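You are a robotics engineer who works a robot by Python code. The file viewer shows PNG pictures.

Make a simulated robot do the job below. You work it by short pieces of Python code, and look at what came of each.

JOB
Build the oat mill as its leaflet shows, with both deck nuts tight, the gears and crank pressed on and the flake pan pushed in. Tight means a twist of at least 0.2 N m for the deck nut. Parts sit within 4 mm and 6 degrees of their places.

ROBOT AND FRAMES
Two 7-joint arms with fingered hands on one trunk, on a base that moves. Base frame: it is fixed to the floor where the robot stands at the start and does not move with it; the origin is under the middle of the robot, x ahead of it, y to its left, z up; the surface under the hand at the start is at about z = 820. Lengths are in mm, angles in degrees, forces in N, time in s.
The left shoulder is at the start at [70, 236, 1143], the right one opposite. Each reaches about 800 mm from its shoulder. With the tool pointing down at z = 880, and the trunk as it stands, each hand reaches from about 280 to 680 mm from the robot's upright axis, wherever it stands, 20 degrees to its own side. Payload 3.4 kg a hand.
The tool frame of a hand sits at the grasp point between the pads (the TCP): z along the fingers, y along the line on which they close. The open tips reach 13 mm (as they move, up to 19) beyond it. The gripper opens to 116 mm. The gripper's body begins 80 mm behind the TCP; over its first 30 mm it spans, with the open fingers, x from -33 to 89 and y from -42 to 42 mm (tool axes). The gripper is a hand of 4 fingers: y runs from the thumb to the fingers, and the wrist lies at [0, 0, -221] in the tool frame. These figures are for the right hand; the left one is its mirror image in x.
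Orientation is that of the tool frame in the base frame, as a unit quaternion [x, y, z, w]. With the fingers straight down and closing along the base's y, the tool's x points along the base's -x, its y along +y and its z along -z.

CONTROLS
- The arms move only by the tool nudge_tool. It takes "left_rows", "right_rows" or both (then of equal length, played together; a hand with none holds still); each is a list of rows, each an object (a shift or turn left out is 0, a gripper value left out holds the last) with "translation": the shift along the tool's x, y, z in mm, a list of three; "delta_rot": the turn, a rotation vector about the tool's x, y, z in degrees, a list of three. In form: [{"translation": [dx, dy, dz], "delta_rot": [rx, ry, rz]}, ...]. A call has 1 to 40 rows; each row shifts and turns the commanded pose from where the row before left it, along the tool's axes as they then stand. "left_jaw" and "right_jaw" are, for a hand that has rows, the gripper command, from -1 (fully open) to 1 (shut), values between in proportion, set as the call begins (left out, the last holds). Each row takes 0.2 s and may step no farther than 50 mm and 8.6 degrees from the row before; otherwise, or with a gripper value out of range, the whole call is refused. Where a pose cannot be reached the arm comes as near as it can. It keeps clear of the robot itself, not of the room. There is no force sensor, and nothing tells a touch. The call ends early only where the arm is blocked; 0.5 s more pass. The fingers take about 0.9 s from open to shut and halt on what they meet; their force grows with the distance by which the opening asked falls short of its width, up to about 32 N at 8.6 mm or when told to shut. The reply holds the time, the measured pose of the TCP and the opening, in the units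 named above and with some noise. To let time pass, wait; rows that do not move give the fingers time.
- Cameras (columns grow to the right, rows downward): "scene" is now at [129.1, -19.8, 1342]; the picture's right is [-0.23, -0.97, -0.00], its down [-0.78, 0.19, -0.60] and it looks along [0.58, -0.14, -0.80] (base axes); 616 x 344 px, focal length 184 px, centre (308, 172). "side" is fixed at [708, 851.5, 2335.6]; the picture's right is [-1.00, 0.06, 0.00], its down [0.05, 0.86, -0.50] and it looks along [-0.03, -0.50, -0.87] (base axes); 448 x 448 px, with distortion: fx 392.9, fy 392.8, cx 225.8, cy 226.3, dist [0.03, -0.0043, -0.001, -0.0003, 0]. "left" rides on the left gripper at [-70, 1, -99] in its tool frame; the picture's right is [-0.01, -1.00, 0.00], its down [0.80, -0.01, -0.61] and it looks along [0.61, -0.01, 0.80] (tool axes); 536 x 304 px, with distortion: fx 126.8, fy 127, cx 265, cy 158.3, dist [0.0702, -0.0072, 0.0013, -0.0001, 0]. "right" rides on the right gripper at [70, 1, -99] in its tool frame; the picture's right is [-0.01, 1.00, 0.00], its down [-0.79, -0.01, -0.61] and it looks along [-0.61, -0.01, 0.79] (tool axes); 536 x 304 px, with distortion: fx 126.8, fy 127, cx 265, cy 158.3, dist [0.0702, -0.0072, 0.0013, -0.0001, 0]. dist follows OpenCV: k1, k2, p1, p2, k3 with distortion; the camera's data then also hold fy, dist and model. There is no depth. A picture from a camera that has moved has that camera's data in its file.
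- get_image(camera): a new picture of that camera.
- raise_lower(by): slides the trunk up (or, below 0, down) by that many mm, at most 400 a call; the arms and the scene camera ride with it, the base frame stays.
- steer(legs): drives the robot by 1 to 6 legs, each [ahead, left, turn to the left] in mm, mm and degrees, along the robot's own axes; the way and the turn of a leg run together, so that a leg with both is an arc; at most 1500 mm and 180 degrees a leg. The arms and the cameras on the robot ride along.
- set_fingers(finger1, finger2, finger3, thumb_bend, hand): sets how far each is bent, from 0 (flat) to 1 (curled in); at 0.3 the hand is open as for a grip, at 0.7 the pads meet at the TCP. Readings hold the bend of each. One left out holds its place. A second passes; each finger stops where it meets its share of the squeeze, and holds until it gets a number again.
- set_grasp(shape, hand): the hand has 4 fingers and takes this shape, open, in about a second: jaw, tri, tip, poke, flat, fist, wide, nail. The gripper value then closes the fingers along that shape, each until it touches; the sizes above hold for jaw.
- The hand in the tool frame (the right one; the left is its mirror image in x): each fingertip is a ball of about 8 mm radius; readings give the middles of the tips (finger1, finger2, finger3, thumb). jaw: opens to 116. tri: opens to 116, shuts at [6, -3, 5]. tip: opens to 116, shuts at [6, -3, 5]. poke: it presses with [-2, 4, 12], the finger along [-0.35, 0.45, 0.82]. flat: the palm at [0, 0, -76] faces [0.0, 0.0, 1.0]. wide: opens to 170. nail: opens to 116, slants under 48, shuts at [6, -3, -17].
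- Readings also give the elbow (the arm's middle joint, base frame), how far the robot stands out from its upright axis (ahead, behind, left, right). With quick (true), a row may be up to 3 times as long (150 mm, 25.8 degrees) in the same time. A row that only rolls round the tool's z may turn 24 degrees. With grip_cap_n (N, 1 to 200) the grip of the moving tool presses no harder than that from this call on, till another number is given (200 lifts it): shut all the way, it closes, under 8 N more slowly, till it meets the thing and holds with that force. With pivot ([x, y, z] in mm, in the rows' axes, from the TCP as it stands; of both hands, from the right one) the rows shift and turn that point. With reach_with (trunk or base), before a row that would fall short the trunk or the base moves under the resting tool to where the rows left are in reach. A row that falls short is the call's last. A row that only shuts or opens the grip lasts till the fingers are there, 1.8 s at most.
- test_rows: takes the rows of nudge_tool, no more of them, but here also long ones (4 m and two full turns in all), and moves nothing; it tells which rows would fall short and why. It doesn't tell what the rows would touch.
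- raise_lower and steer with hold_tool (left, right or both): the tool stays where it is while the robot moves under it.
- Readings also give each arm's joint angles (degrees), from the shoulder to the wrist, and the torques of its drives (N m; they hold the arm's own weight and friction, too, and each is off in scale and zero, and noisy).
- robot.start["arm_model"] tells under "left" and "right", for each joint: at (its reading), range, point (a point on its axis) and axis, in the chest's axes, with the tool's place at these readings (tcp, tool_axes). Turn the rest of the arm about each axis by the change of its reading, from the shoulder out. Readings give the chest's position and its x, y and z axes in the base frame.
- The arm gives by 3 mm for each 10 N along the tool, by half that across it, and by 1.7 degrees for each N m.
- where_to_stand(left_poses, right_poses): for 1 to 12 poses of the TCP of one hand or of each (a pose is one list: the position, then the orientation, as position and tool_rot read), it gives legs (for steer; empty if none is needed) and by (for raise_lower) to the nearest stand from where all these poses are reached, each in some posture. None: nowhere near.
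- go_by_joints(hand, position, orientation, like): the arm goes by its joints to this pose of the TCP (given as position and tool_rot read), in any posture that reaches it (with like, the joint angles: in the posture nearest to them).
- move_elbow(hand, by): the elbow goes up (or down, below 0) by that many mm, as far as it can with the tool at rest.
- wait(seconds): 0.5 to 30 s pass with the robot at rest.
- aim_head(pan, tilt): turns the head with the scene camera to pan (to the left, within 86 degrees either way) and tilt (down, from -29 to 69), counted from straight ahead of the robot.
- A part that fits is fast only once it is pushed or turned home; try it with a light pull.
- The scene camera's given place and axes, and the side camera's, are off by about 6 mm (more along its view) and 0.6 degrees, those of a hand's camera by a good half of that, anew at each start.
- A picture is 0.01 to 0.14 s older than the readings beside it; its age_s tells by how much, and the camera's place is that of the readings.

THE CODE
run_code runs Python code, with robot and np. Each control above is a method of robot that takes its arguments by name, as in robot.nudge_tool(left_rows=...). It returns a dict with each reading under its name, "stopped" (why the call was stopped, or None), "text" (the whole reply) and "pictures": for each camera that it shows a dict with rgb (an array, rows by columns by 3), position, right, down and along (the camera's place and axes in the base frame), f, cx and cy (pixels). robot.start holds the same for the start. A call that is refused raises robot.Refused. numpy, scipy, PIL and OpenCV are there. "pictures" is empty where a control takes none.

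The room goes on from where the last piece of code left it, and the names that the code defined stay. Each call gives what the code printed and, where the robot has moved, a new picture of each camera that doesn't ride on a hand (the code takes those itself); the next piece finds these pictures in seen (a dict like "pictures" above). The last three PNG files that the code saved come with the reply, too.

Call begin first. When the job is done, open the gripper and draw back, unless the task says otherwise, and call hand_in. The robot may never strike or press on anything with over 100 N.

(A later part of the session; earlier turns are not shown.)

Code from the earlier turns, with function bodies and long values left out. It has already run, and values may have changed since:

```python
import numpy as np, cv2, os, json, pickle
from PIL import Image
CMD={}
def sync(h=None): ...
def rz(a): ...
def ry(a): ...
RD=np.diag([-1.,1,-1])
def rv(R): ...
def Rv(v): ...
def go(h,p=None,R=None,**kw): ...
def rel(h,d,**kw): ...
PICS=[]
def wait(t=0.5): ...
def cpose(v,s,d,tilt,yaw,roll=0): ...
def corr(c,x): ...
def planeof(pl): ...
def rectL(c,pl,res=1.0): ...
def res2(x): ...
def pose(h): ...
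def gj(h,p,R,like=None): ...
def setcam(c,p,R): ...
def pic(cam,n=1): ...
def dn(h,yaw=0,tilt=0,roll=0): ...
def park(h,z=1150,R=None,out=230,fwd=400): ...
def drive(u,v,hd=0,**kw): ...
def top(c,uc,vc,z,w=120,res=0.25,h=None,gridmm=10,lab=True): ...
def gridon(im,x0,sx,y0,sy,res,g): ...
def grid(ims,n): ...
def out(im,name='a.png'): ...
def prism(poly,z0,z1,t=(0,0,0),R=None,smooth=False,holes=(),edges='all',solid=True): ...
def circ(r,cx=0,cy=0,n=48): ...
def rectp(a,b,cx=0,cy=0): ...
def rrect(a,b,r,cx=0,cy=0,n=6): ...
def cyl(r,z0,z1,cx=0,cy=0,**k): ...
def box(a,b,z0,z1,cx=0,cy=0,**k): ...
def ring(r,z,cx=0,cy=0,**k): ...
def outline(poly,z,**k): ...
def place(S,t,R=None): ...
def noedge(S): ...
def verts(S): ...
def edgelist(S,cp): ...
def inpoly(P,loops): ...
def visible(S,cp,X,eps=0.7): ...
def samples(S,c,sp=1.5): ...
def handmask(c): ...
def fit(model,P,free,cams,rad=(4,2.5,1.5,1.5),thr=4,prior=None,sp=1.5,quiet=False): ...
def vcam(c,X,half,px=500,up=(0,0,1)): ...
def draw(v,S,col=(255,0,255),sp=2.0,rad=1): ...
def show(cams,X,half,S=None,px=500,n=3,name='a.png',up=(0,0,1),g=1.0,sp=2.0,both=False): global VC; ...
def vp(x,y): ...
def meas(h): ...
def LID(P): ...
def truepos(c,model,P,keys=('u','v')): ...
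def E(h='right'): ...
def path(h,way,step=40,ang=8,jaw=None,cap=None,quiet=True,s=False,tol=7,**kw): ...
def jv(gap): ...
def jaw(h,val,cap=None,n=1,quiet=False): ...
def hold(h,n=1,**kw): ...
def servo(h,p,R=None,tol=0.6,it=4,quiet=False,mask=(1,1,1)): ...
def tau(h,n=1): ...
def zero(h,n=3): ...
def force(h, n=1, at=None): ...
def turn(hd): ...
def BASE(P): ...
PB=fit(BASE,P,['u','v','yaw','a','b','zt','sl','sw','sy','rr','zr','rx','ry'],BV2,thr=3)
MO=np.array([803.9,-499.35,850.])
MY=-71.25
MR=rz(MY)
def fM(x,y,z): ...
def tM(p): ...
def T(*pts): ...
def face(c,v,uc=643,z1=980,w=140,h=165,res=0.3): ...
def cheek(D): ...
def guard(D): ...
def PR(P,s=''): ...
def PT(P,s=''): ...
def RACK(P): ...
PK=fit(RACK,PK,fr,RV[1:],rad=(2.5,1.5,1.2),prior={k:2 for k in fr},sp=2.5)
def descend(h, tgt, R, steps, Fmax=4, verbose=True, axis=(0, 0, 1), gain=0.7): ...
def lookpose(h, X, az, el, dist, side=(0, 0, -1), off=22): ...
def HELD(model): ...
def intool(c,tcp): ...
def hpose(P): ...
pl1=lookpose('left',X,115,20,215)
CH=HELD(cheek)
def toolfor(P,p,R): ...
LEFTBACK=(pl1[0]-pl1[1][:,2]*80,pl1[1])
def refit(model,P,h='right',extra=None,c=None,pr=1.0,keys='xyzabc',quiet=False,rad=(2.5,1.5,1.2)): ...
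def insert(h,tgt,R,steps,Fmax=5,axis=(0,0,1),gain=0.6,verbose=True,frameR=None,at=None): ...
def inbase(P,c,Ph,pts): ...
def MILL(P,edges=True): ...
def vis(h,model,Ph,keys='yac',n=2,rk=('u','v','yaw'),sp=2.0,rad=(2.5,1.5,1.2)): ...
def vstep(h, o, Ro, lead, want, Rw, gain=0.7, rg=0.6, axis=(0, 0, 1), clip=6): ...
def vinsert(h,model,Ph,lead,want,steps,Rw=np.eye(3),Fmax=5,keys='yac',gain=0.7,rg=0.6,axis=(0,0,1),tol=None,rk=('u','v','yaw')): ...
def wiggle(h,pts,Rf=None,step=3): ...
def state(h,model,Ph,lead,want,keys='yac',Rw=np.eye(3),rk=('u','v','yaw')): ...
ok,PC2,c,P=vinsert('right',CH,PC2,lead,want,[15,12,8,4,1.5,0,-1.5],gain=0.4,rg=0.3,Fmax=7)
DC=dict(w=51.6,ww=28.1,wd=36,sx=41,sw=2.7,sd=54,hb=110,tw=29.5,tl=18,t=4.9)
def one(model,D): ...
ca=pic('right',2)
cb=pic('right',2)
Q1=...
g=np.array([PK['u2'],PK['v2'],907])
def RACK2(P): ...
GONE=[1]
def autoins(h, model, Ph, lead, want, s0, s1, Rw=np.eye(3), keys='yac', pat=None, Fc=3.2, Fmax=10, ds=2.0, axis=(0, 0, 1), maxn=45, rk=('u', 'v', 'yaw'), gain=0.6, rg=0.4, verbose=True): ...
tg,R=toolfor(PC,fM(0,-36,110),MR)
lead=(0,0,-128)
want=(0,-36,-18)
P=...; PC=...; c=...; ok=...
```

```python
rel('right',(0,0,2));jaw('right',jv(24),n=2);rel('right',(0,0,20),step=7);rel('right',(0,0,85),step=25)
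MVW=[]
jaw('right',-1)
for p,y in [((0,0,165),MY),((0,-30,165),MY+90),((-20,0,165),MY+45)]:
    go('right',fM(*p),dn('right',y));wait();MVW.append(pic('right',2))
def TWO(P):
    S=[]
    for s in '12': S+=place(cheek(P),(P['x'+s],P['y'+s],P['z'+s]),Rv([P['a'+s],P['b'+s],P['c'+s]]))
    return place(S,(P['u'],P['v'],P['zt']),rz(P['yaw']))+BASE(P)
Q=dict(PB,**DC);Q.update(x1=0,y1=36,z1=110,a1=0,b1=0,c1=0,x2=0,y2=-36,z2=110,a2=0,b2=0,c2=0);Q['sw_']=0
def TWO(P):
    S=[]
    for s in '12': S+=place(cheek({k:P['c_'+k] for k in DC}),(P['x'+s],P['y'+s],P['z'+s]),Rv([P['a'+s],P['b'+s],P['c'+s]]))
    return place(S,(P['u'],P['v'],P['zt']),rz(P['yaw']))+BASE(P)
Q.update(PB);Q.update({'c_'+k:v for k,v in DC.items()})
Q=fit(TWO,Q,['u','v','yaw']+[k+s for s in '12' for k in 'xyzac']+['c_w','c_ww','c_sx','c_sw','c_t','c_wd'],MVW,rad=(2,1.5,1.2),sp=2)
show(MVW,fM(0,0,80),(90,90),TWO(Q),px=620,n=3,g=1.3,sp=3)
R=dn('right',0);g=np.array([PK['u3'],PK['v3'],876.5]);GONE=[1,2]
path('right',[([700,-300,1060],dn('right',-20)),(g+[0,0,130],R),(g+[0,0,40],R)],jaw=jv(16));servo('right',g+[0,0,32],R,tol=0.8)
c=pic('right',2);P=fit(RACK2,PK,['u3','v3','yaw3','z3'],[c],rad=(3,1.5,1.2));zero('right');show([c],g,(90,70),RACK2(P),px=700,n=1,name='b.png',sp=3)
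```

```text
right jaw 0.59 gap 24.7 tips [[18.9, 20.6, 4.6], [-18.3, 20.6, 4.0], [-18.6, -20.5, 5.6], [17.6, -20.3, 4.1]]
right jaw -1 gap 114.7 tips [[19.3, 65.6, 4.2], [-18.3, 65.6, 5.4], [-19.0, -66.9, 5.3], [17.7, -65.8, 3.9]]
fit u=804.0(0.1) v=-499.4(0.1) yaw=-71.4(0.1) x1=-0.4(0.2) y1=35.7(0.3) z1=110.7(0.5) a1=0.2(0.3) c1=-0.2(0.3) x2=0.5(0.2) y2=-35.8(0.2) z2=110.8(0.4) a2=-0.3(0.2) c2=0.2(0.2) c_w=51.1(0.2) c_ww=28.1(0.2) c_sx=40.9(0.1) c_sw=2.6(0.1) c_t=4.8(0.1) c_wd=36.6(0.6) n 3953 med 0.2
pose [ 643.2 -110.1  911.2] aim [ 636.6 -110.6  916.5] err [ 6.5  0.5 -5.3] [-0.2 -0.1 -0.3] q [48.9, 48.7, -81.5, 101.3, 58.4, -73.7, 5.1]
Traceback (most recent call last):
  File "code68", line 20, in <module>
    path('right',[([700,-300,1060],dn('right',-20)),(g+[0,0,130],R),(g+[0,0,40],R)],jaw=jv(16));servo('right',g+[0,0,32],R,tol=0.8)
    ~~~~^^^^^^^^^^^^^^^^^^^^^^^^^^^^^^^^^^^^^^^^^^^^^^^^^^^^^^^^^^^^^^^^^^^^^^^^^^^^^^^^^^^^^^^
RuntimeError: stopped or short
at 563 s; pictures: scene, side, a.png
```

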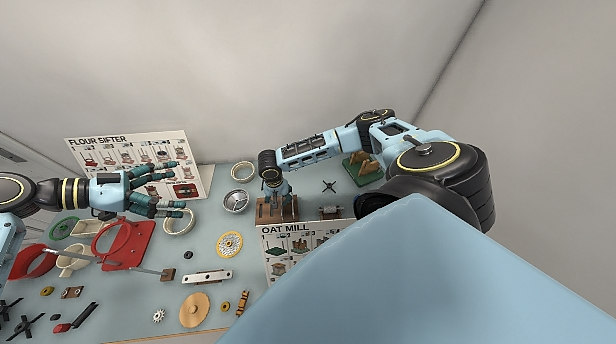

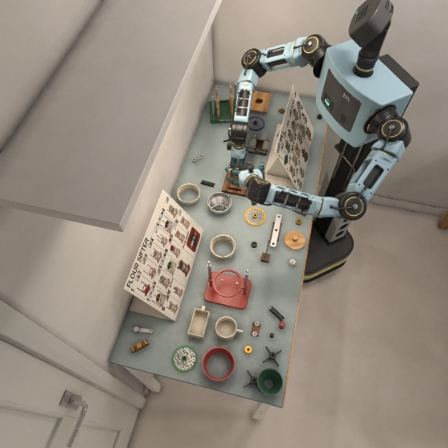

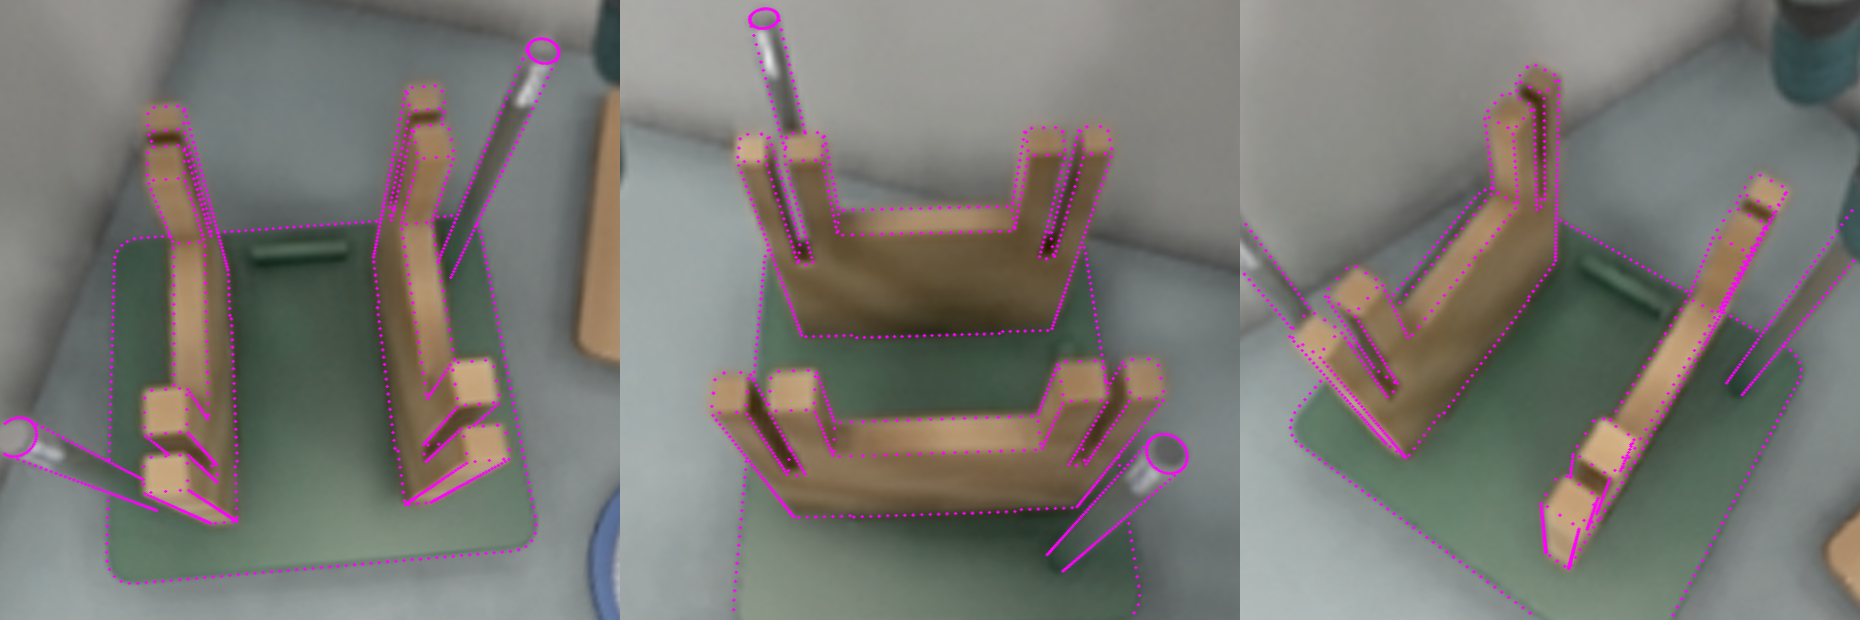

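```python
def free(h,way,**kw):
    kw.setdefault('tol',12);kw.setdefault('step',35);return path(h,way,s=True,**kw)
DC.update(w=51.3,sx=41,sw=2.6,t=4.9,wd=36.3)
STATIC=place(cheek(DC),(-0.4,35.8,110.3))+place(cheek(DC),(0.5,-35.8,110.3))
sync();servo('right',g+[0,0,32],R,tol=0.8)
c=pic('right',2);P=fit(RACK2,PK,['u3','v3','yaw3','z3'],[c],rad=(3,1.5,1.2));zero('right')
if abs(P['u3']-PK['u3'])<2 and abs(P['v3']-PK['v3'])<2 and descend('right',g,R,[20,10,4,0],Fmax=4.5):
    jaw('right',1,cap=200,n=3);g2=meas('right')[0]
    if descend('right',g2,R,[3,8,16,28],Fmax=8):
        free('right',[([637,-19,1060],None)],step=20)
        free('left',[pl1]);wait();HV=[]
        for yw in (0,50,-45):
            go('right',None,dn('right',yw));wait();cr=pic('right',2);cl=pic('left',2)
            HV+=[intool(cl,cr['tcp'])]
        HV+=[intool(cr,cr['tcp'])];free('left',[LEFTBACK])
        show(HV,(0,0,25),(65,55),None,px=900,n=2,up=(0,0,-1),g=1.2)
```

```text
servo right [ 636.  -110.2  909.2] e [ 0.7 -0.4 -0.7] [ 0.   0.  -0.1] n 4
fit u3=642.3(1.2) v3=-111.0(0.2) yaw3=-0.4(0.3) z3=849.4(7.2) n 293 med 0.16
at 566 s; pictures: scene, side
```

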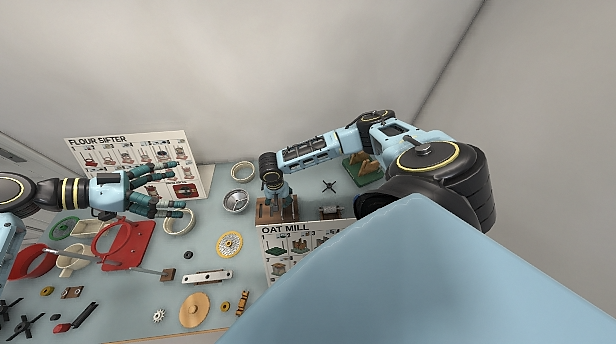

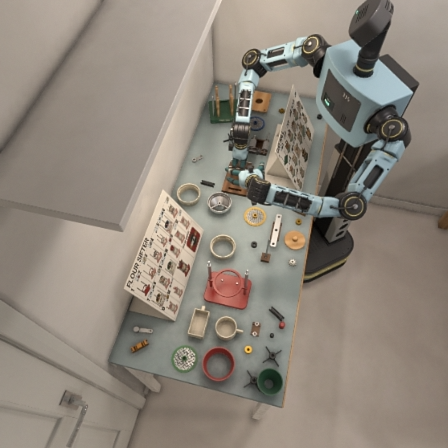

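```python
P=fit(RACK2,PK,['u3','v3','yaw3','u4','v4'],[c],rad=(2,1.5,1.2));show([c],g+[0,-15,-10],(90,70),RACK2(PK),px=900,n=1,sp=4)
```

```text
fit u3=642.2(0.8) v3=-110.2(0.2) yaw3=0.3(0.4) u4=635.9(0.3) v4=-155.3(0.3) n 331 med 0.21
at 566 s; pictures: a.png
```

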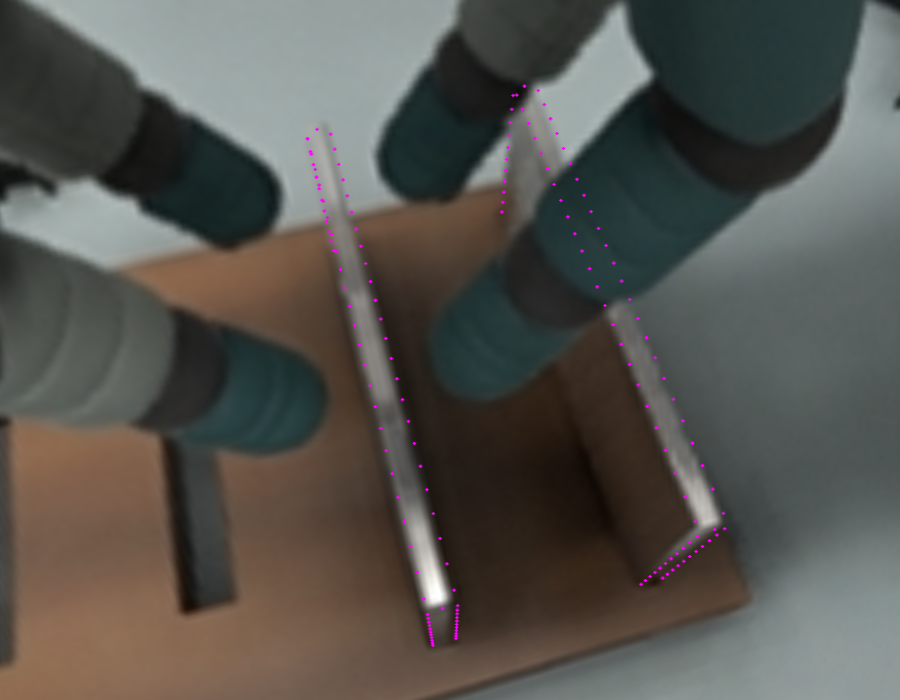

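```python
def inspect(yaws=(0,50,-45),at=(637,-19,1060)):
    free('right',[(at,None)],step=20)
    free('left',[pl1]);wait();HV=[]
    for yw in yaws:
        go('right',None,dn('right',yw));wait();cr=pic('right',2);cl=pic('left',2)
        HV+=[intool(cl,cr['tcp'])]
    HV+=[intool(cr,cr['tcp'])];free('left',[LEFTBACK]);return HV
g[1]=-110.4
if descend('right',g,R,[20,10,4,0],Fmax=4.5):
    jaw('right',1,cap=200,n=3);g2=meas('right')[0];print(g2)
    if descend('right',g2,R,[3,8,16,28],Fmax=8):
        rel('right',(0,0,60),step=20);HV=inspect()
        show(HV,(0,0,25),(65,55),None,px=800,n=2,up=(0,0,-1),g=1.2)
```

```text
s 20 e [-1.7 -0.1 19. ] F [ 0.2 -0.   0.4]
 s 10 e [ 0.3  0.1 11.3] F [-0.2 -0.7  2. ]
 s 4 e [-0.6  0.9  3. ] F [0.1 0.1 0.1]
 s 0 e [-0.7 -1.7  1.7] F [ 0.1 -0.1 -0.5]
right jaw 1 gap 0.3 tips [[19.3, 7.6, 4.6], [-19.7, 7.3, 3.7], [-19.1, -6.4, 4.1], [17.4, -6.2, 3.7]]
[ 636.  -111.6  878. ]
 s 3 e [1.5 0.4 1.4] F [ 0.3  1.3 -2.6]
 s 8 e [0.5 0.1 9.4] F [ 0.7  1.9 -1.9]
 s 16 e [-0.5 -0.3 15.9] F [ 0.  -0.2 -0.6]
 s 28 e [-1.1  0.5 27.4] F [ 0.3  0.4 -2. ]
at 588 s; pictures: scene, side, a.png
```

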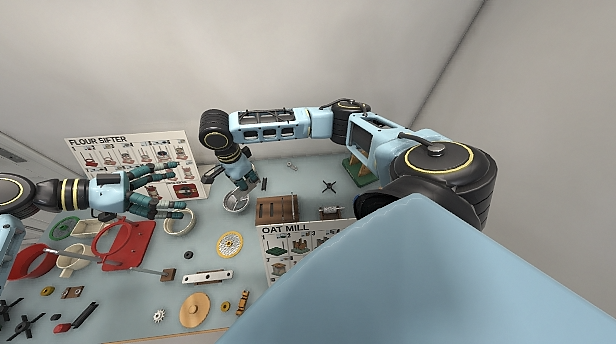

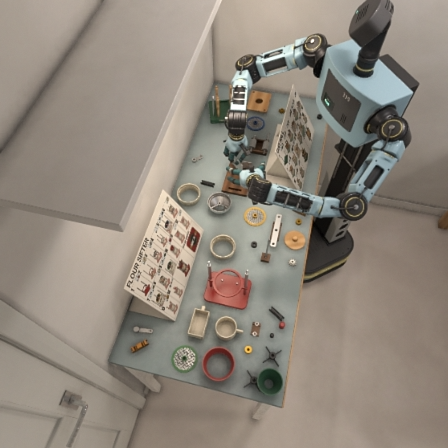

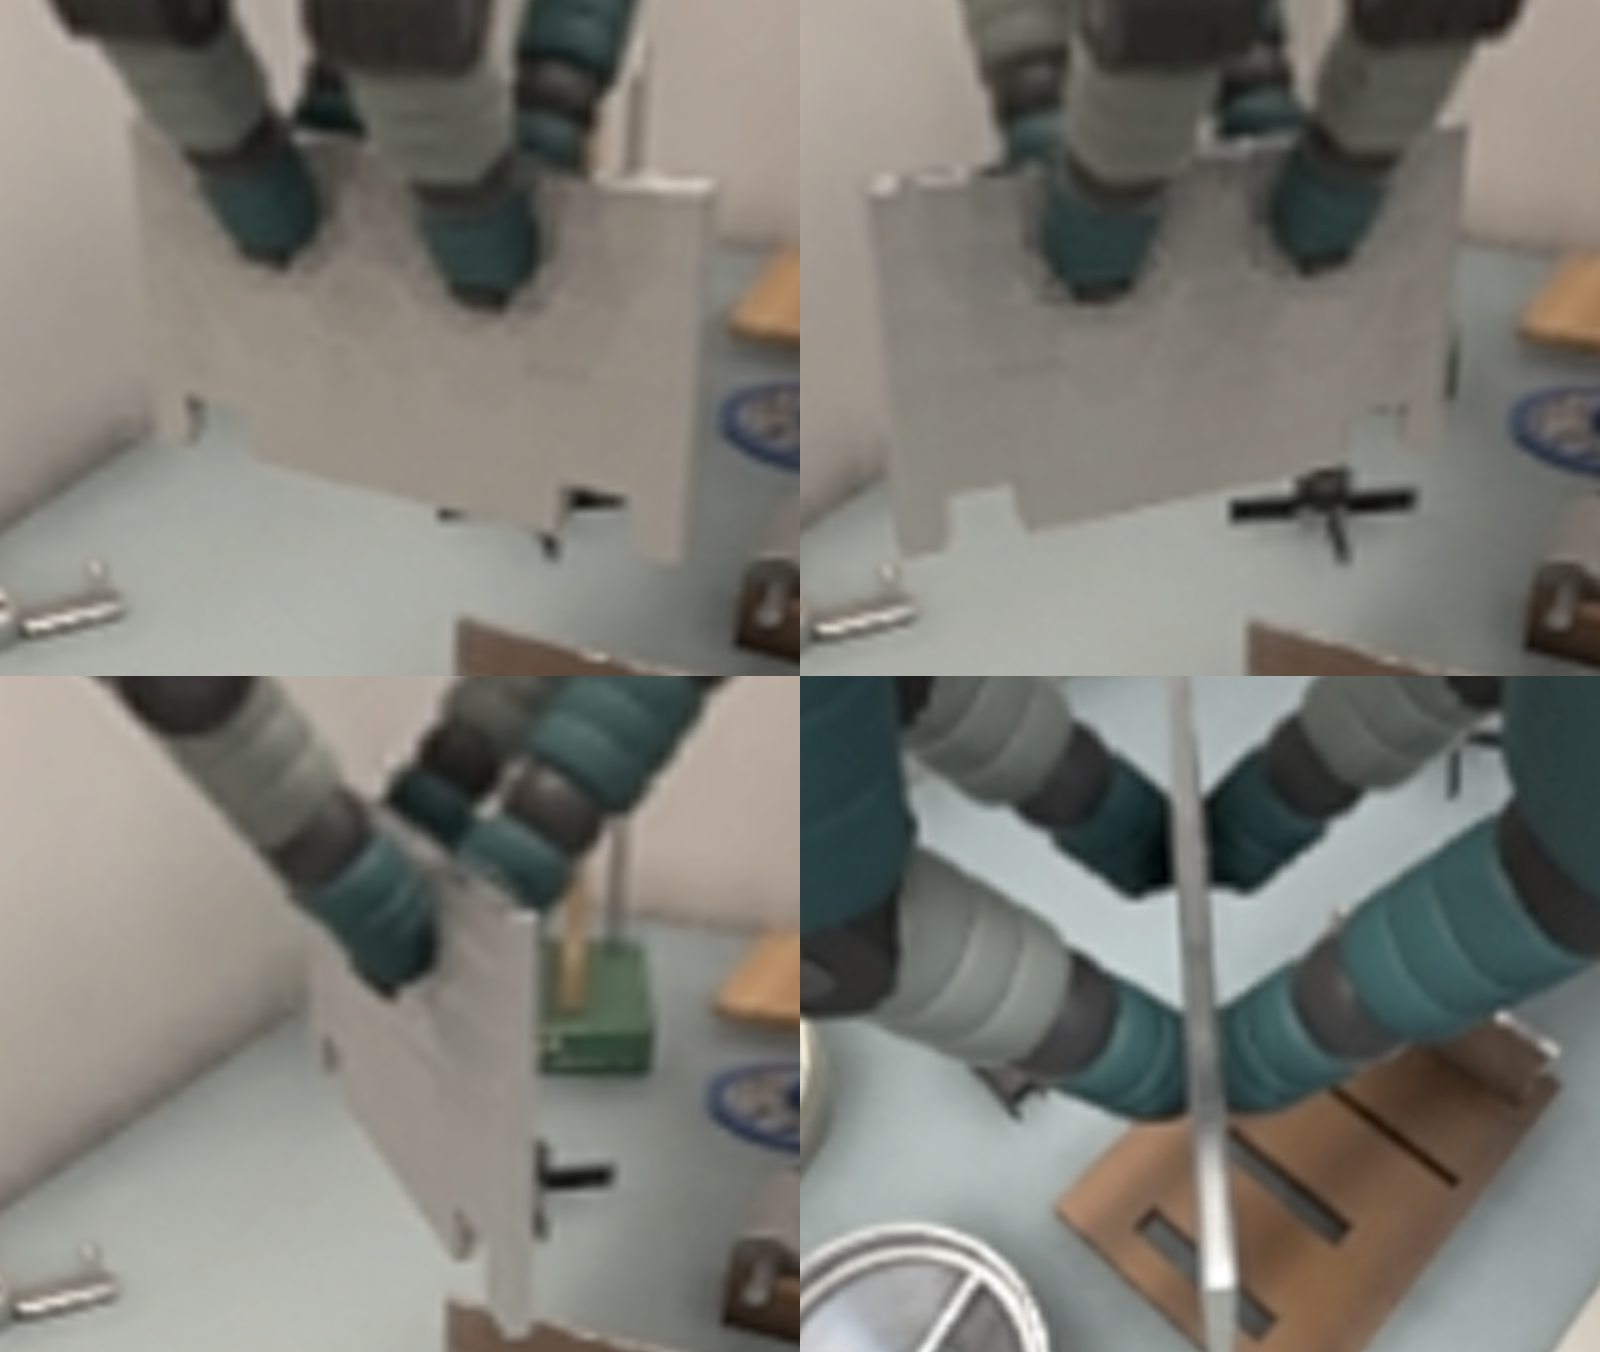

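```python
GH=HELD(guard)
PG=dict(gw=50,gh=62,n0=29.7,n1=42.3,nd=9,gt=2,x=-0.6,y=0.5,z=-4,a=0,b=0,c=0,R0=RD)
PG=fit(GH,PG,list('xyzabc')+['gh'],HV,rad=(4,2.5,1.5),thr=2.5)
PG=fit(GH,PG,list('xyzabc')+['gw','gh','n0','n1','nd','gt'],HV,rad=(2,1.5,1.2),thr=2.5,prior={k:1 for k in PG})
refit(GH,PG,c=cr if False else PICS[-2],keys='yac')
show(HV,(0,0,25),(65,55),GH(PG),px=700,n=2,up=(0,0,-1),g=1.2)
```

```text
fit x=-1.2(0.3) y=0.8(0.2) z=-6.0(0.3) a=1.6(0.3) b=-0.2(0.3) c=-0.0(0.2) gh=59.5(0.4) n 1056 med 0.24
fit x=-1.4(0.3) y=0.8(0.2) z=-6.0(0.3) a=1.6(0.3) b=-0.1(0.3) c=-0.1(0.2) gw=49.5(0.2) gh=59.6(0.4) n0=30.0(0.5) n1=41.9(0.8) nd=9.8(0.5) gt=1.9(0.1) n 1004 med 0.2
fit y=0.9(0.2) a=1.5(0.5) c=-0.2(0.3) n 162 med 0.13
at 588 s; pictures: a.png
```

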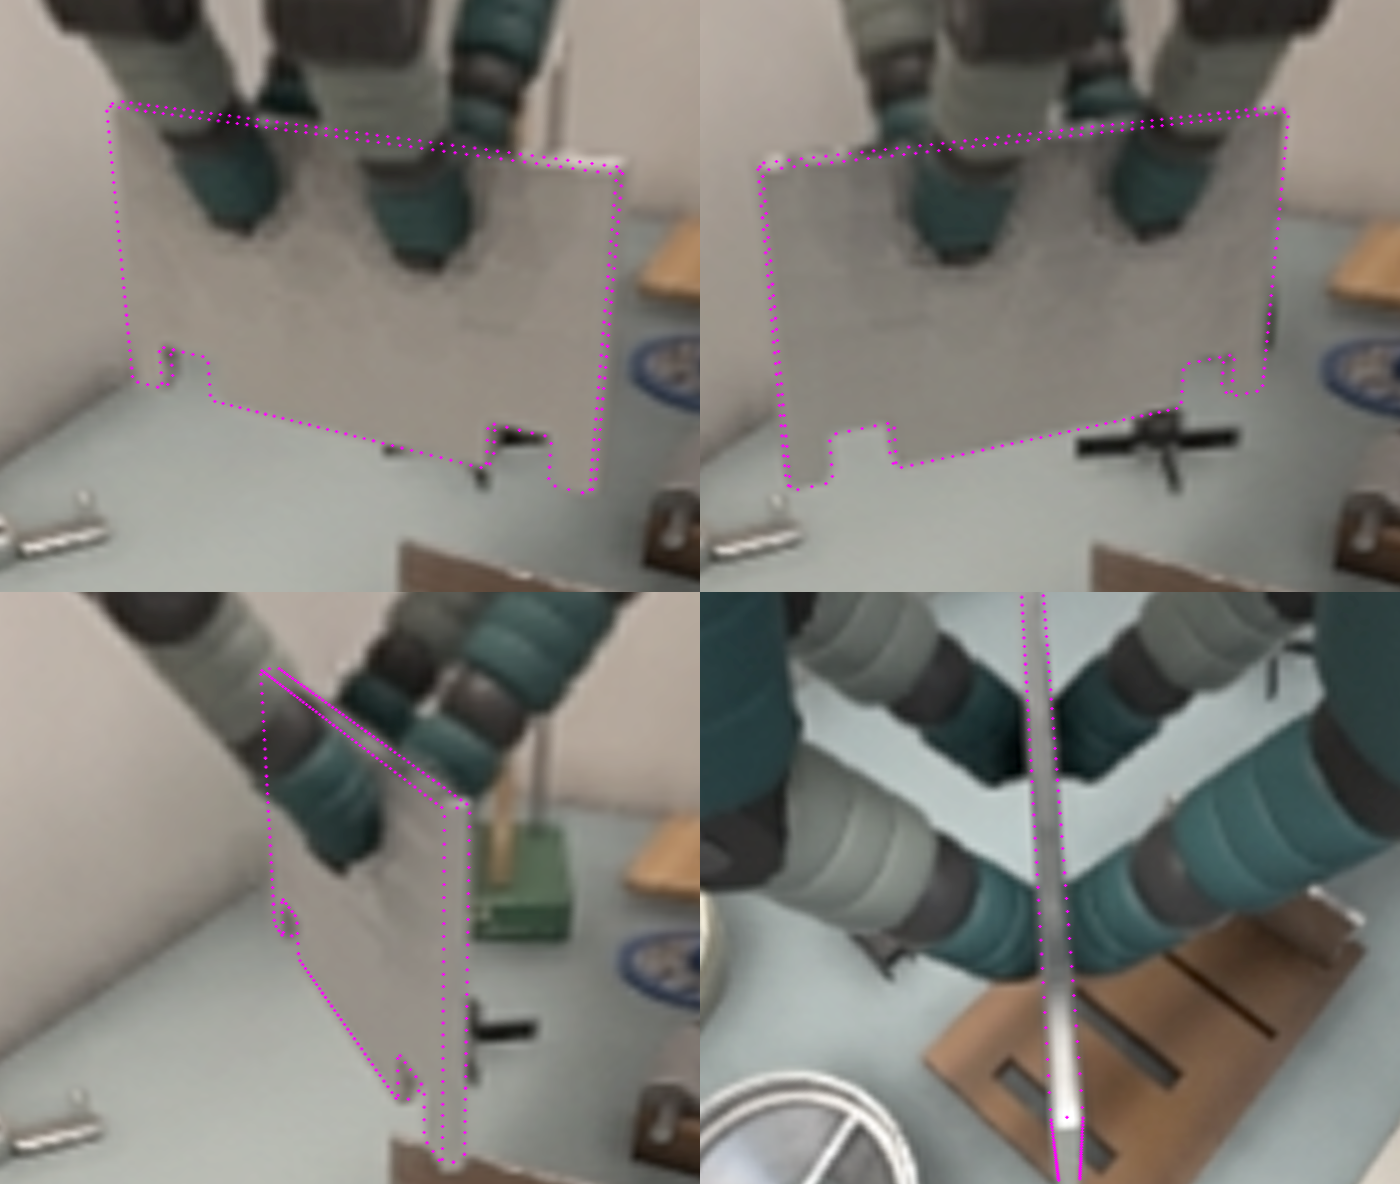

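```python
PG.update(gw=50,gh=60,nd=10,gt=2)
Rw=rz(90.6);tg,R=toolfor(PG,fM(41.05,0,108.3),MR@Rw)
free('right',[([720,-300,1085],dn('right',10)),(np.r_[tg[:2],1085],R),(tg+[0,0,80],R)])
servo('right',tg+[0,0,70],R,tol=1.0);rel('right',(0,0,-2));zero('right')
lead=(0,0,-50);want=(41.05,0,58.3)
ok,PG,c,P=vinsert('right',GH,PG,lead,want,[65],tol=0.6,Rw=Rw)
held=place(GH(PG),*c['tcp']);show([c],fM(41,0,105),(60,60),[MILL(P)+noedge(held),held],px=900,n=1,g=1.3,sp=2)
```

```text
servo right [ 815.9 -539.6 1023.1] e [ 0.1  0.3 -0.7] [-0.2  0.   0.1] n 3
 s 65 e [-0.4 -0.2 65.3] rot [-0.4  0.1  0.7] F [-0.2  0.3  0.1]
at 598 s; pictures: scene, side, a.png
```

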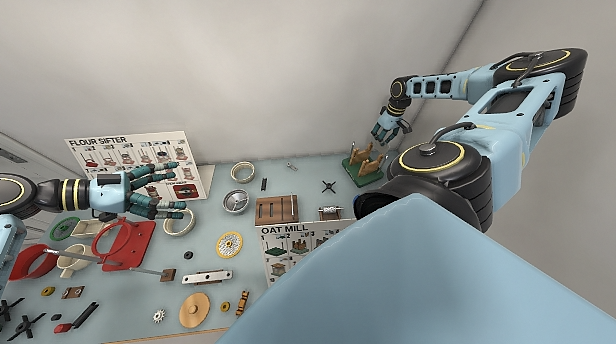

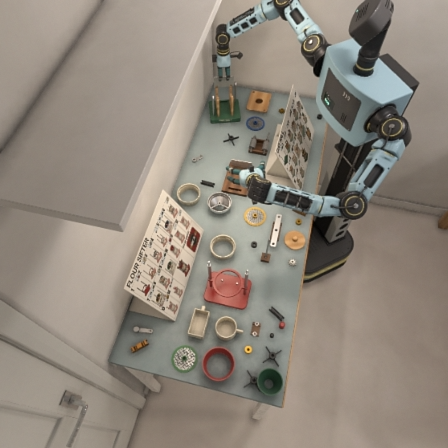

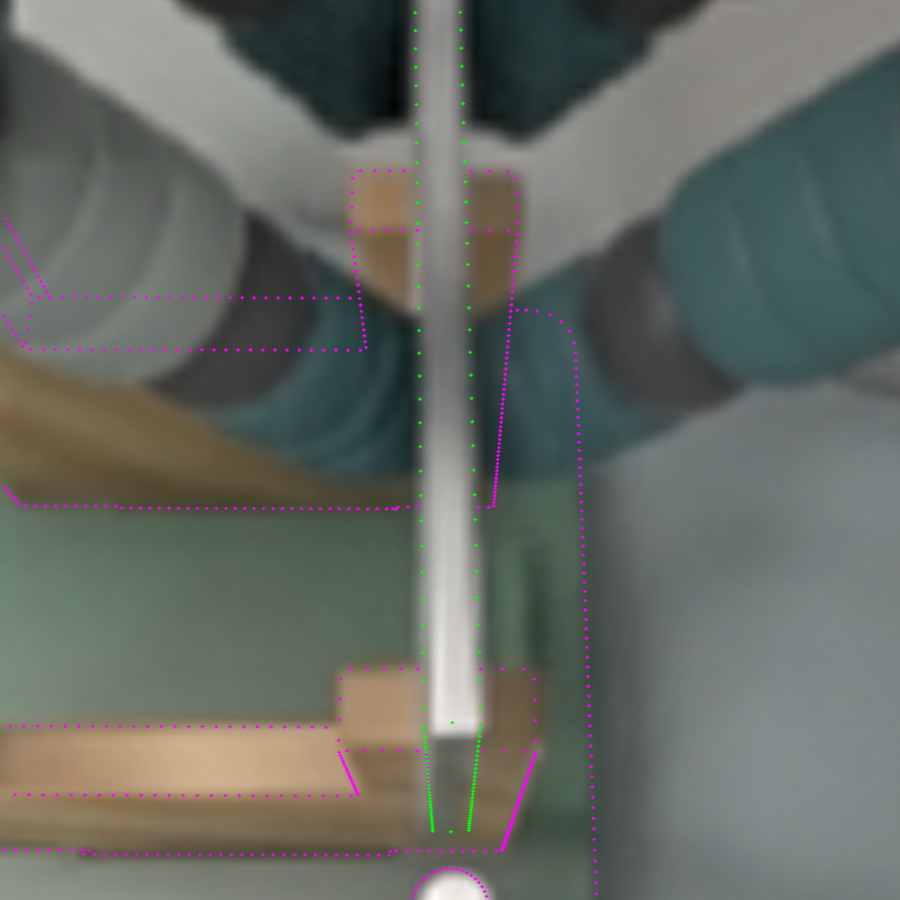

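```python
PG['x']+=0.6
patx=[(0.6,0),(-0.6,0),(1.2,0),(-1.2,0),(0,1),(0,-1),(1.8,0),(-1.8,0),(0.6,1),(-0.6,-1),(-0.6,1),(0.6,-1)]
ok,PG,c=autoins('right',GH,PG,lead,want,65,44,Rw=Rw,pat=patx)
if ok: ok,PG,c,P=vinsert('right',GH,PG,lead,want,[39,33,27,21,16,12,9,6,3,1,-0.5,-2,-3.5],gain=0.4,rg=0.3,Fmax=6,Rw=Rw)
show([c],fM(41,0,105),(60,60),None,px=600,n=1,g=1.3)
```

```text
e [-0.4 -0.8 65.3] rot [-0.4  0.2  0.8] F [-0.2  0.3  0.1] k -1
 e [-0.1 -0.2 63.3] rot [ 0.1 -0.1  0.3] F [0.1 0.1 0.9] k -1
 e [ 0.1  0.2 61.9] rot [ 0.1 -0.2  0.3] F [-0.   0.2 -0.3] k -1
 e [ 1.1 -0.8 58.8] rot [ 0.1 -0.2 -0.5] F [-0.3  0.3 -0.2] k -1
 e [ 0.6 -0.5 57.5] rot [ 0.  -0.2 -0.6] F [-0.4 -0.2  0.8] k -1
 e [-0.7  0.4 54.6] rot [-0.  -0.1  0.1] F [-0.1  0.2 -0.4] k -1
 e [-0.4  0.4 53.8] rot [0.  0.1 0.2] F [0.  0.1 2.6] k -1
 e [-0.2  0.6 54.2] rot [ 0.  -0.   0.1] F [0.1 0.2 6.8] k -1
 e [-0.3  0.9 53. ] rot [0.  0.  0.3] F [-0.   0.5  6.1] k 0
 e [ 0.5  0.8 53.2] rot [-0.1  0.1 -0.1] F [-0.3  0.9  2.7] k 1
 e [ 1.2  0.4 54.4] rot [ 0.  -0.2 -0.2] F [-0.4  0.5  6.9] k -1
 e [ 0.3  0.6 54. ] rot [-0.  -0.3  0.1] F [0.1 0.2 4.7] k 0
 e [ 0.4  0.5 54. ] rot [ 0.  -0.5 -0. ] F [0.1 0.5 6.8] k 1
 e [-0.2  0.  53.9] rot [ 0.  -0.4  0.5] F [0.3 0.5 5.4] k 2
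 e [ 0.3 -1.2 54. ] rot [ 0.1 -0.6  0. ] F [-0.5  0.6  5.2] k 3
 e [-0.3  0.6 54.4] rot [-0.1 -0.4  0.4] F [0.6 0.3 2.9] k 4
 e [-0.5  0.3 54.4] rot [-0.  -0.3  0.5] F [ 0.3 -0.   7.9] k -1
 e [-0.4  0.1 53.7] rot [-0.  -0.4  0.5] F [0.3 0.4 5.5] k 0
 e [ 0.1 -0.  53.6] rot [-0.  -1.   0.3] F [0.  0.2 8.2] k 1
 e [ 0.1 -0.9 53.8] rot [ 0.1 -1.1  0. ] F [0.5 0.9 5.1] k 2
 e [ 0.2 -0.8 53.9] rot [ 0.1 -0.9  0.1] F [0.1 0.2 2.9] k 3
 e [ 0.6  0.4 53.7] rot [ 0.3 -0.4 -0. ] F [0.1 0.3 6.8] k -1
 e [ 0.3  0.5 53.9] rot [ 0.2 -0.2 -0. ] F [0.1 0.4 5.4] k 0
 e [ 0.2  0.5 53.9] rot [ 0.2 -0.3  0.1] F [0.  0.4 5.1] k 1
 e [ 0.8  0.2 54.2] rot [ 0.2 -0.3  0.3] F [-0.2  0.4  4.7] k 2
 e [ 0.1 -1.  54.5] rot [ 0.2 -0.4  0.1] F [0.1 0.5 5.8] k 3
 e [-0.4 -1.3 54.1] rot [0.2 0.1 0.1] F [0.9 0.6 4.9] k 4
 e [-0.5  0.6 53.9] rot [ 0.2 -0.1  0.1] F [0.6 0.2 2.9] k 5
 e [-0.4  0.6 53.8] rot [ 0.3 -0.3  0.1] F [0.4 0.  7.7] k -1
 e [ 0.1  0.6 53.8] rot [ 0.2 -0.3  0. ] F [-0.   0.4  4.7] k 0
 e [ 0.3  0.6 53.9] rot [ 0.2 -0.2  0.1] F [-0.1  0.3  5. ] k 1
 e [ 0.1 -0.4 53.5] rot [ 0.2 -0.6  0.1] F [-0.   0.5  5.6] k 2
 e [ 0.9 -1.1 54.2] rot [ 0.1 -0.6  0. ] F [-0.2  0.4  2.5] k 3
 e [ 1.3 -3.2 54. ] rot [-0.2 -0.4 -0.8] F [-0.   0.8  7.2] k -1
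 e [-0.8  1.1 53.7] rot [-0.3  0.7  0.5] F [0.7 0.6 7.3] k 0
 e [ 0.7  0.  53.8] rot [-0.3  0.1 -0.2] F [0.1 0.7 4.9] k 1
 e [-0.2  0.2 54.6] rot [-0.2  0.1  0.1] F [0.8 0.6 5.9] k 2
 e [ 0.3 -0.  54.2] rot [-0.3 -0.1  0.1] F [-0.3  0.6  5.2] k 3
 e [ 0.2  0.4 54.4] rot [-0.3 -0.2  0.1] F [0.4 0.5 5.1] k 4
 e [-1.   0.5 54.4] rot [-0.3  0.9  0.3] F [0.8 0.6 5.2] k 5
 e [-0.3  0.3 54. ] rot [-0.3  0.3  0.5] F [-0.1  0.6  5.2] k 6
 e [ 0.6 -0.  53.5] rot [-0.3  0.6 -0. ] F [-0.8  0.6  4.8] k 7
 e [ 0.9 -1.9 54.5] rot [-0.3 -0.6 -0.3] F [0.1 0.6 2.6] k 8
 e [ 0.5  0.2 54.2] rot [-0.1 -0.1  0.1] F [0.5 0.5 6.4] k -1
 e [ 0.6  0.3 54.2] rot [-0.1 -0.2  0.1] F [-0.1  0.4  5.6] k 0
at 620 s; pictures: scene, side, a.png
```

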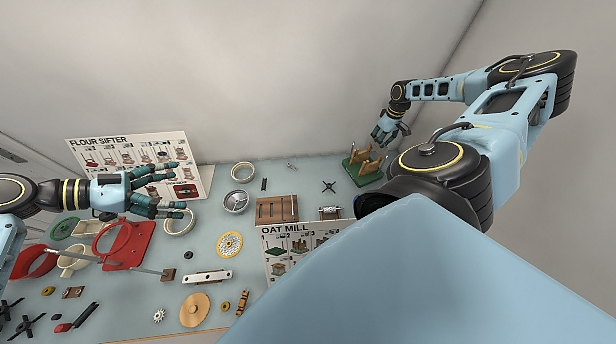

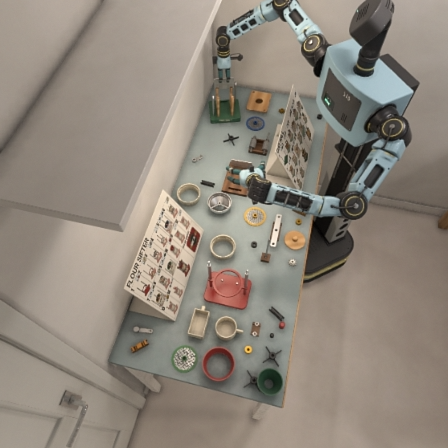

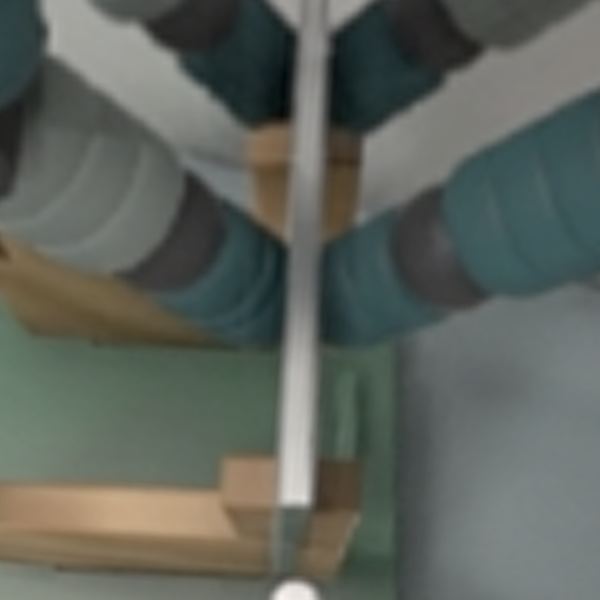

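```python
DC.update(w=52,ww=28,sx=41,sw=2.3,t=5)
STATIC=place(cheek(DC),(-0.4,35.8,110.3))+place(cheek(DC),(0.5,-35.8,110.3))
wiggle('right',[(0,0,5)])
def lean_to(h,model,Ph,lead,Rw,keys='yac',rk=('u','v','yaw')):
    o,Ro,Ph,c,P=vis(h,model,Ph,keys,rk=rk);L=fM(*(o+Ro@np.array(lead,float)));w=rv(Rw@Ro.T);n=int(np.ceil(np.linalg.norm(w)/2));p0,R0=CMD[h];p=pose(h)[0];way=[]
    for i in range(1,n+1):
        dR=MR@Rv(w*i/n)@MR.T;way.append((p0+dR@(p-L)-(p-L),dR@R0))
    path(h,way,step=5,ang=3,tol=20);return Ph
Rl=ry(8)@rz(90.3)
PG=lean_to('right',GH,PG,lead,Rl);zero('right')
w2=np.array(want)+[-1.3,0.3,0]
ok,PG,c,P=vinsert('right',GH,PG,lead,w2,[56.5],tol=0.6,Rw=Rl)
ok,PG,c,P=vinsert('right',GH,PG,lead,w2,[55,53.8,53,52.5],Rw=Rl,Fmax=2.5)
for i in range(8):
    e,F,PG,c=state('right',GH,PG,lead,want,Rw=Rl)
    if e[2]<52.3: break
    wiggle('right',[(0.6,0,np.clip((F[2]-4)/3.5,-0.7,0.7))])
```

```text
s 56.5 e [ 0.7 -1.5 56.3] rot [ 0.3 -0.1  0.1] F [-0.1  0.1 -0.3]
 s 56.5 e [-0.4 -1.  55.7] rot [-0.3  0.2  0. ] F [-0.  -0.2 -0.6]
 s 56.5 e [-0.5 -0.  57. ] rot [0.  0.7 0.1] F [-0.2  0.   0. ]
 s 55 e [-0.4 -0.4 56.2] rot [-0.3  0.3 -0.4] F [-0.1  0.1 -0.3]
 s 53.8 e [ 0.9  0.1 54.7] rot [0.2 0.4 0. ] F [ 0.4 -0.3  1.2]
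 s 53 e [ 0.  -0.  53.5] rot [-0.1  0.1  0.5] F [ 1.1 -0.2  3.2]
 force stop
 e [-1.4  0.2 53.5] rot [-0.1  0.3  0.5] F [ 1.1 -0.2  3.2] cmd-meas [-1.   0.3 -0.3]
 e [-1.4  0.5 53.3] rot [-0.2  0.2  0.4] F [ 1.3 -0.4  5.1] cmd-meas [-0.3 -0.1 -0.4]
 e [-1.2  0.3 53.4] rot [-0.2  0.3  0.1] F [0.4 0.1 5.9] cmd-meas [-0.4 -0.3 -0.1]
 e [-0.2  0.3 54.5] rot [-0.3  0.5 -0. ] F [-0.1 -0.2  2.6] cmd-meas [-0.6 -0.4 -0.7]
 e [-0.4  0.2 53.9] rot [-0.2  0.5  0.1] F [-0.  -0.2  5.5] cmd-meas [ 1.2  0.1 -0.4]
 e [ 0.7  0.5 53.6] rot [-0.2  0.2  0.2] F [-0.2 -0.4  5. ] cmd-meas [-0.2 -0.8  0.2]
 e [ 0.6  0.6 53.8] rot [-0.2  0.2  0.2] F [-0.2 -0.   3.1] cmd-meas [ 0.5 -0.9  0.4]
 e [ 0.6  1.  53.2] rot [-0.2  0.2  0.2] F [-0.6 -0.3  3.7] cmd-meas [ 0.7 -0.7  0.7]
at 631 s; pictures: scene, side
```

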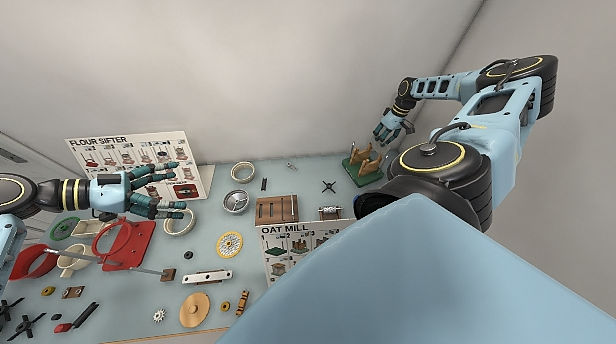

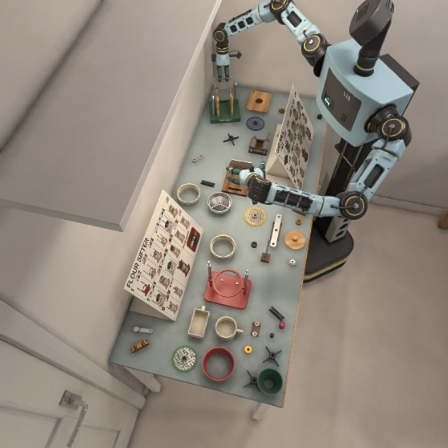

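```python
for i in range(5):
    wiggle('right',[(0.7,0,np.clip((F[2]-4)/3.5,-0.7,0.7))])
    e,F,PG,c=state('right',GH,PG,lead,want,Rw=Rl)
    if e[2]<52.3: break
c=pic('right',4);o,Ro,PG,c,P=vis('right',GH,PG,n=4)
held=place(GH(PG),*c['tcp']);show([c],fM(41,-10,110),(30,55),[MILL(P)+noedge(held),held],px=700,n=1,g=1.3,sp=1.5,both=True)
im=np.array(Image.open('a.png'));H=im.shape[0]//2;out(np.hstack([im[:H],im[H:]]))
```

```text
e [ 2.6  2.  52.5] rot [-0.3  0.6  0.2] F [-1.1 -0.   0.4] cmd-meas [-1.3 -1.5  1.2]
 e [ 2.9  2.2 51.2] rot [-0.2  0.7  0.3] F [-0.9 -0.3  1.7] cmd-meas [-1.5 -1.9  1.9]
at 632 s; pictures: scene, side, a.png
```

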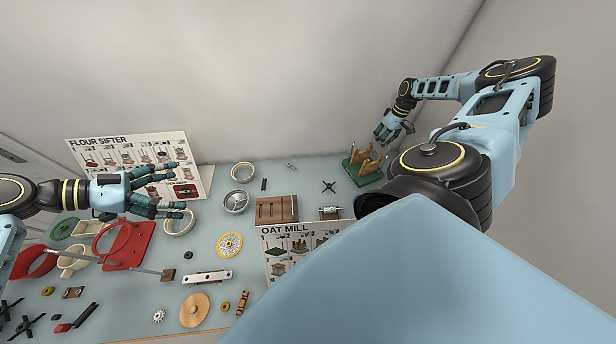

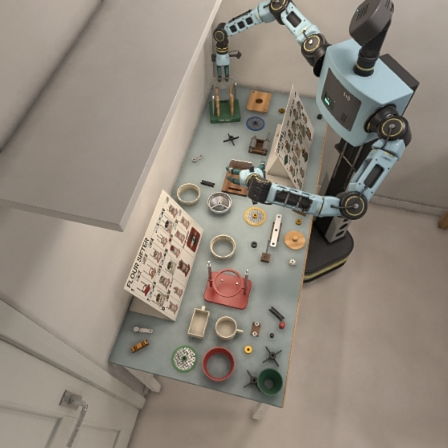

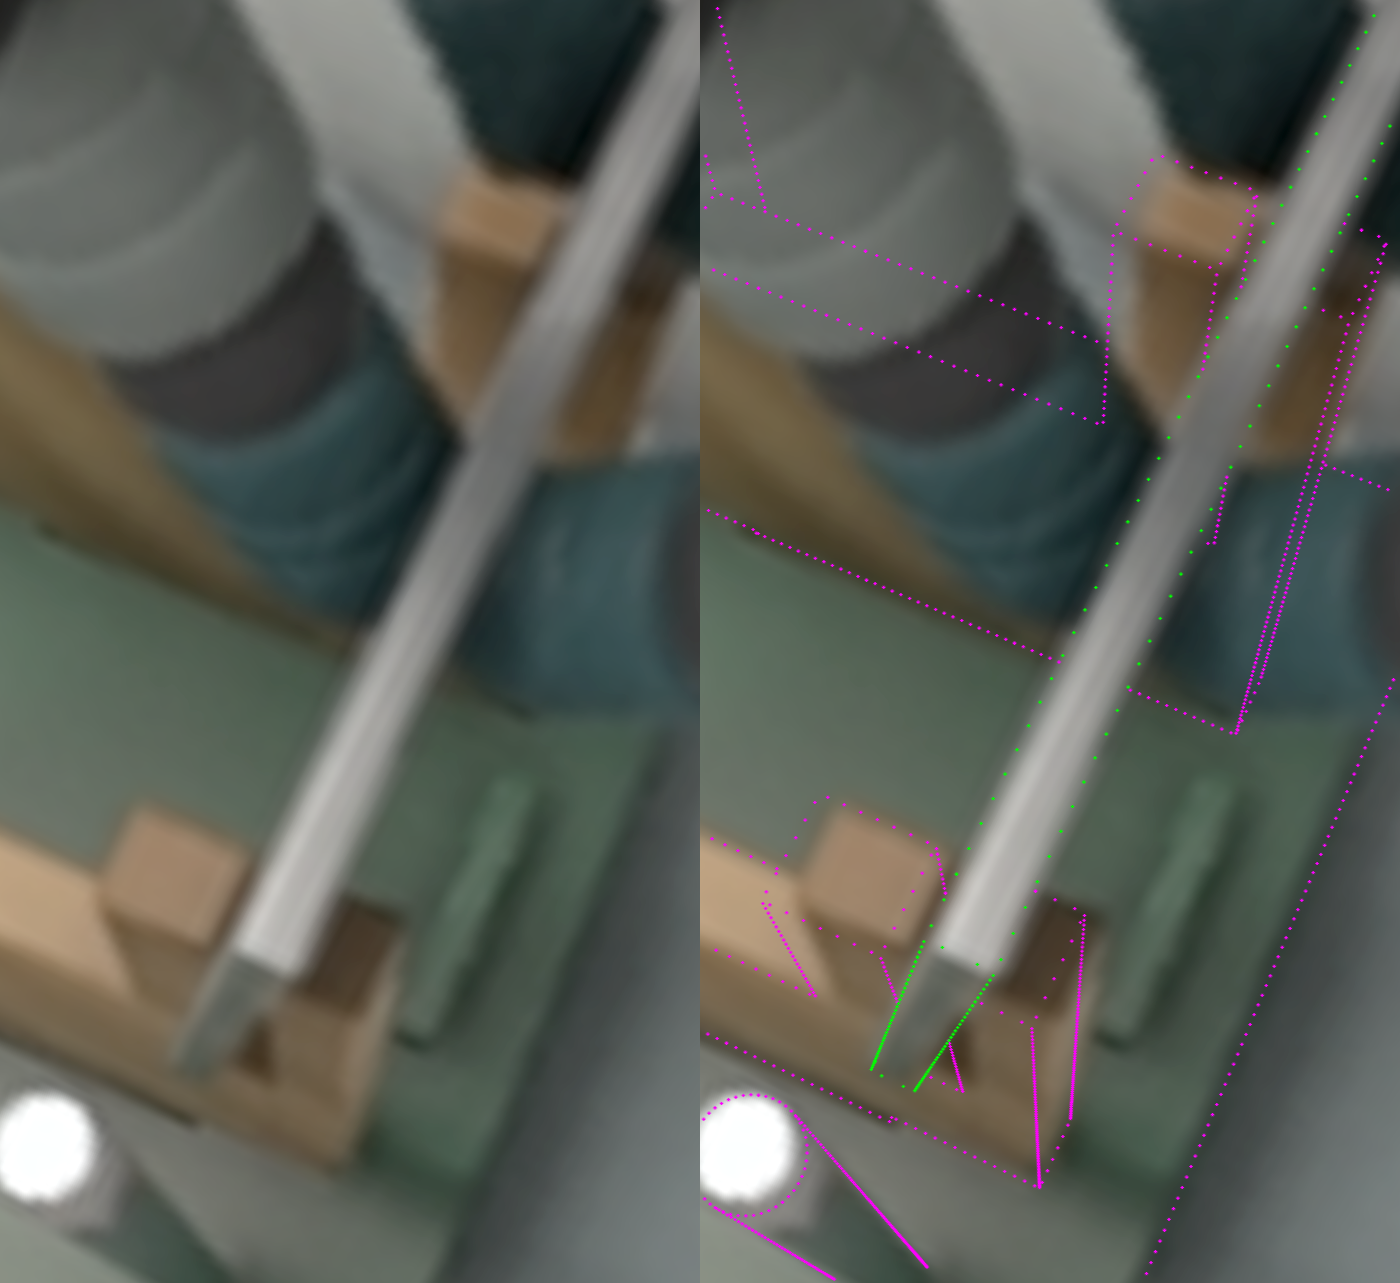

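```python
wiggle('right',[(-0.8,-0.8,-0.5)])
PG=lean_to('right',GH,PG,lead,ry(4)@rz(90.3));e,F,PG,c=state('right',GH,PG,lead,want,Rw=Rw)
wiggle('right',[(-0.5,-0.5,-1)])
PG=lean_to('right',GH,PG,lead,rz(90.2));e,F,PG,c=state('right',GH,PG,lead,want,Rw=Rw)
Rw=rz(90.2)
ok,PG,c,P=vinsert('right',GH,PG,lead,np.array(want)+[0.4,0,0],[48,45,40,35,29,23,17,13,10,7,4,2,0.5,-1,-2.5],gain=0.5,rg=0.4,Fmax=6,Rw=Rw)
show([c],fM(41,0,105),(60,60),None,px=600,n=1,g=1.3)
```

```text
e [ 1.8  1.5 51.3] rot [ 0.1  4.  -0.2] F [-0.6 -0.1 -0.4] cmd-meas [-0.1 -2.1  1.3]
 e [ 1.3  0.7 49.8] rot [ 0.1 -0.3 -0.4] F [-0.4 -0.2 -0.1] cmd-meas [-0.4 -0.9  1.7]
 s 48 e [ 0.6  0.8 47.8] rot [ 0.1 -0.4 -0.1] F [-0.4 -0.   0.1]
 s 45 e [ 1.  -0.1 44.5] rot [ 0.1 -0.3 -0.1] F [-0.5  0.2 -1. ]
 s 40 e [-0.2 -0.7 40.3] rot [ 0.1 -0.  -0.1] F [-0.1 -0.2  0.1]
 s 35 e [ 0.2  0.1 36.2] rot [ 0.1 -0.1 -0.2] F [-0.  -0.4  0.7]
 s 29 e [ 0.  -0.8 30. ] rot [-0.4  0.4  0.1] F [-0.6  0.1 -0.1]
 s 23 e [ 0.5  1.2 23. ] rot [-0.  -0.6  0.2] F [-0.5 -0.4  0.7]
 s 17 e [-0.   0.1 16.9] rot [ 0.1  0.5 -0.5] F [-0.3 -0.  -0.3]
 s 13 e [-0.7 -0.1 13.2] rot [-0.1  0.5  0.9] F [-0.7 -0.3  0.9]
 s 10 e [-2.6 -0.5 10.9] rot [0.1 2.7 0.4] F [-0.3 -0.  -0.7]
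 s 7 e [-1.5  0.3  7.1] rot [0.1 1.3 0.5] F [-0.7 -0.  -0.9]
 s 4 e [ 0.9 -0.3  3.7] rot [-0.2 -0.8 -0.7] F [-1.3  0.6 -1.4]
 s 2 e [ 0.8 -0.1  1.3] rot [-0.1 -0.3  0. ] F [-1.8  0.2  0.5]
 s 0.5 e [ 1.3 -0.1  1.3] rot [-0.1 -1.  -0.1] F [-1.9  0.3 -0.4]
 s -1 e [-0.6 -0.7  0.7] rot [-0.1  0.9 -1. ] F [-0.6  0.6  4.7]
 s -2.5 e [0.4 0.2 0.6] rot [-0.  -0.2  0.6] F [-1.8 -0.2 10.4]
 force stop
at 647 s; pictures: scene, side, a.png
```

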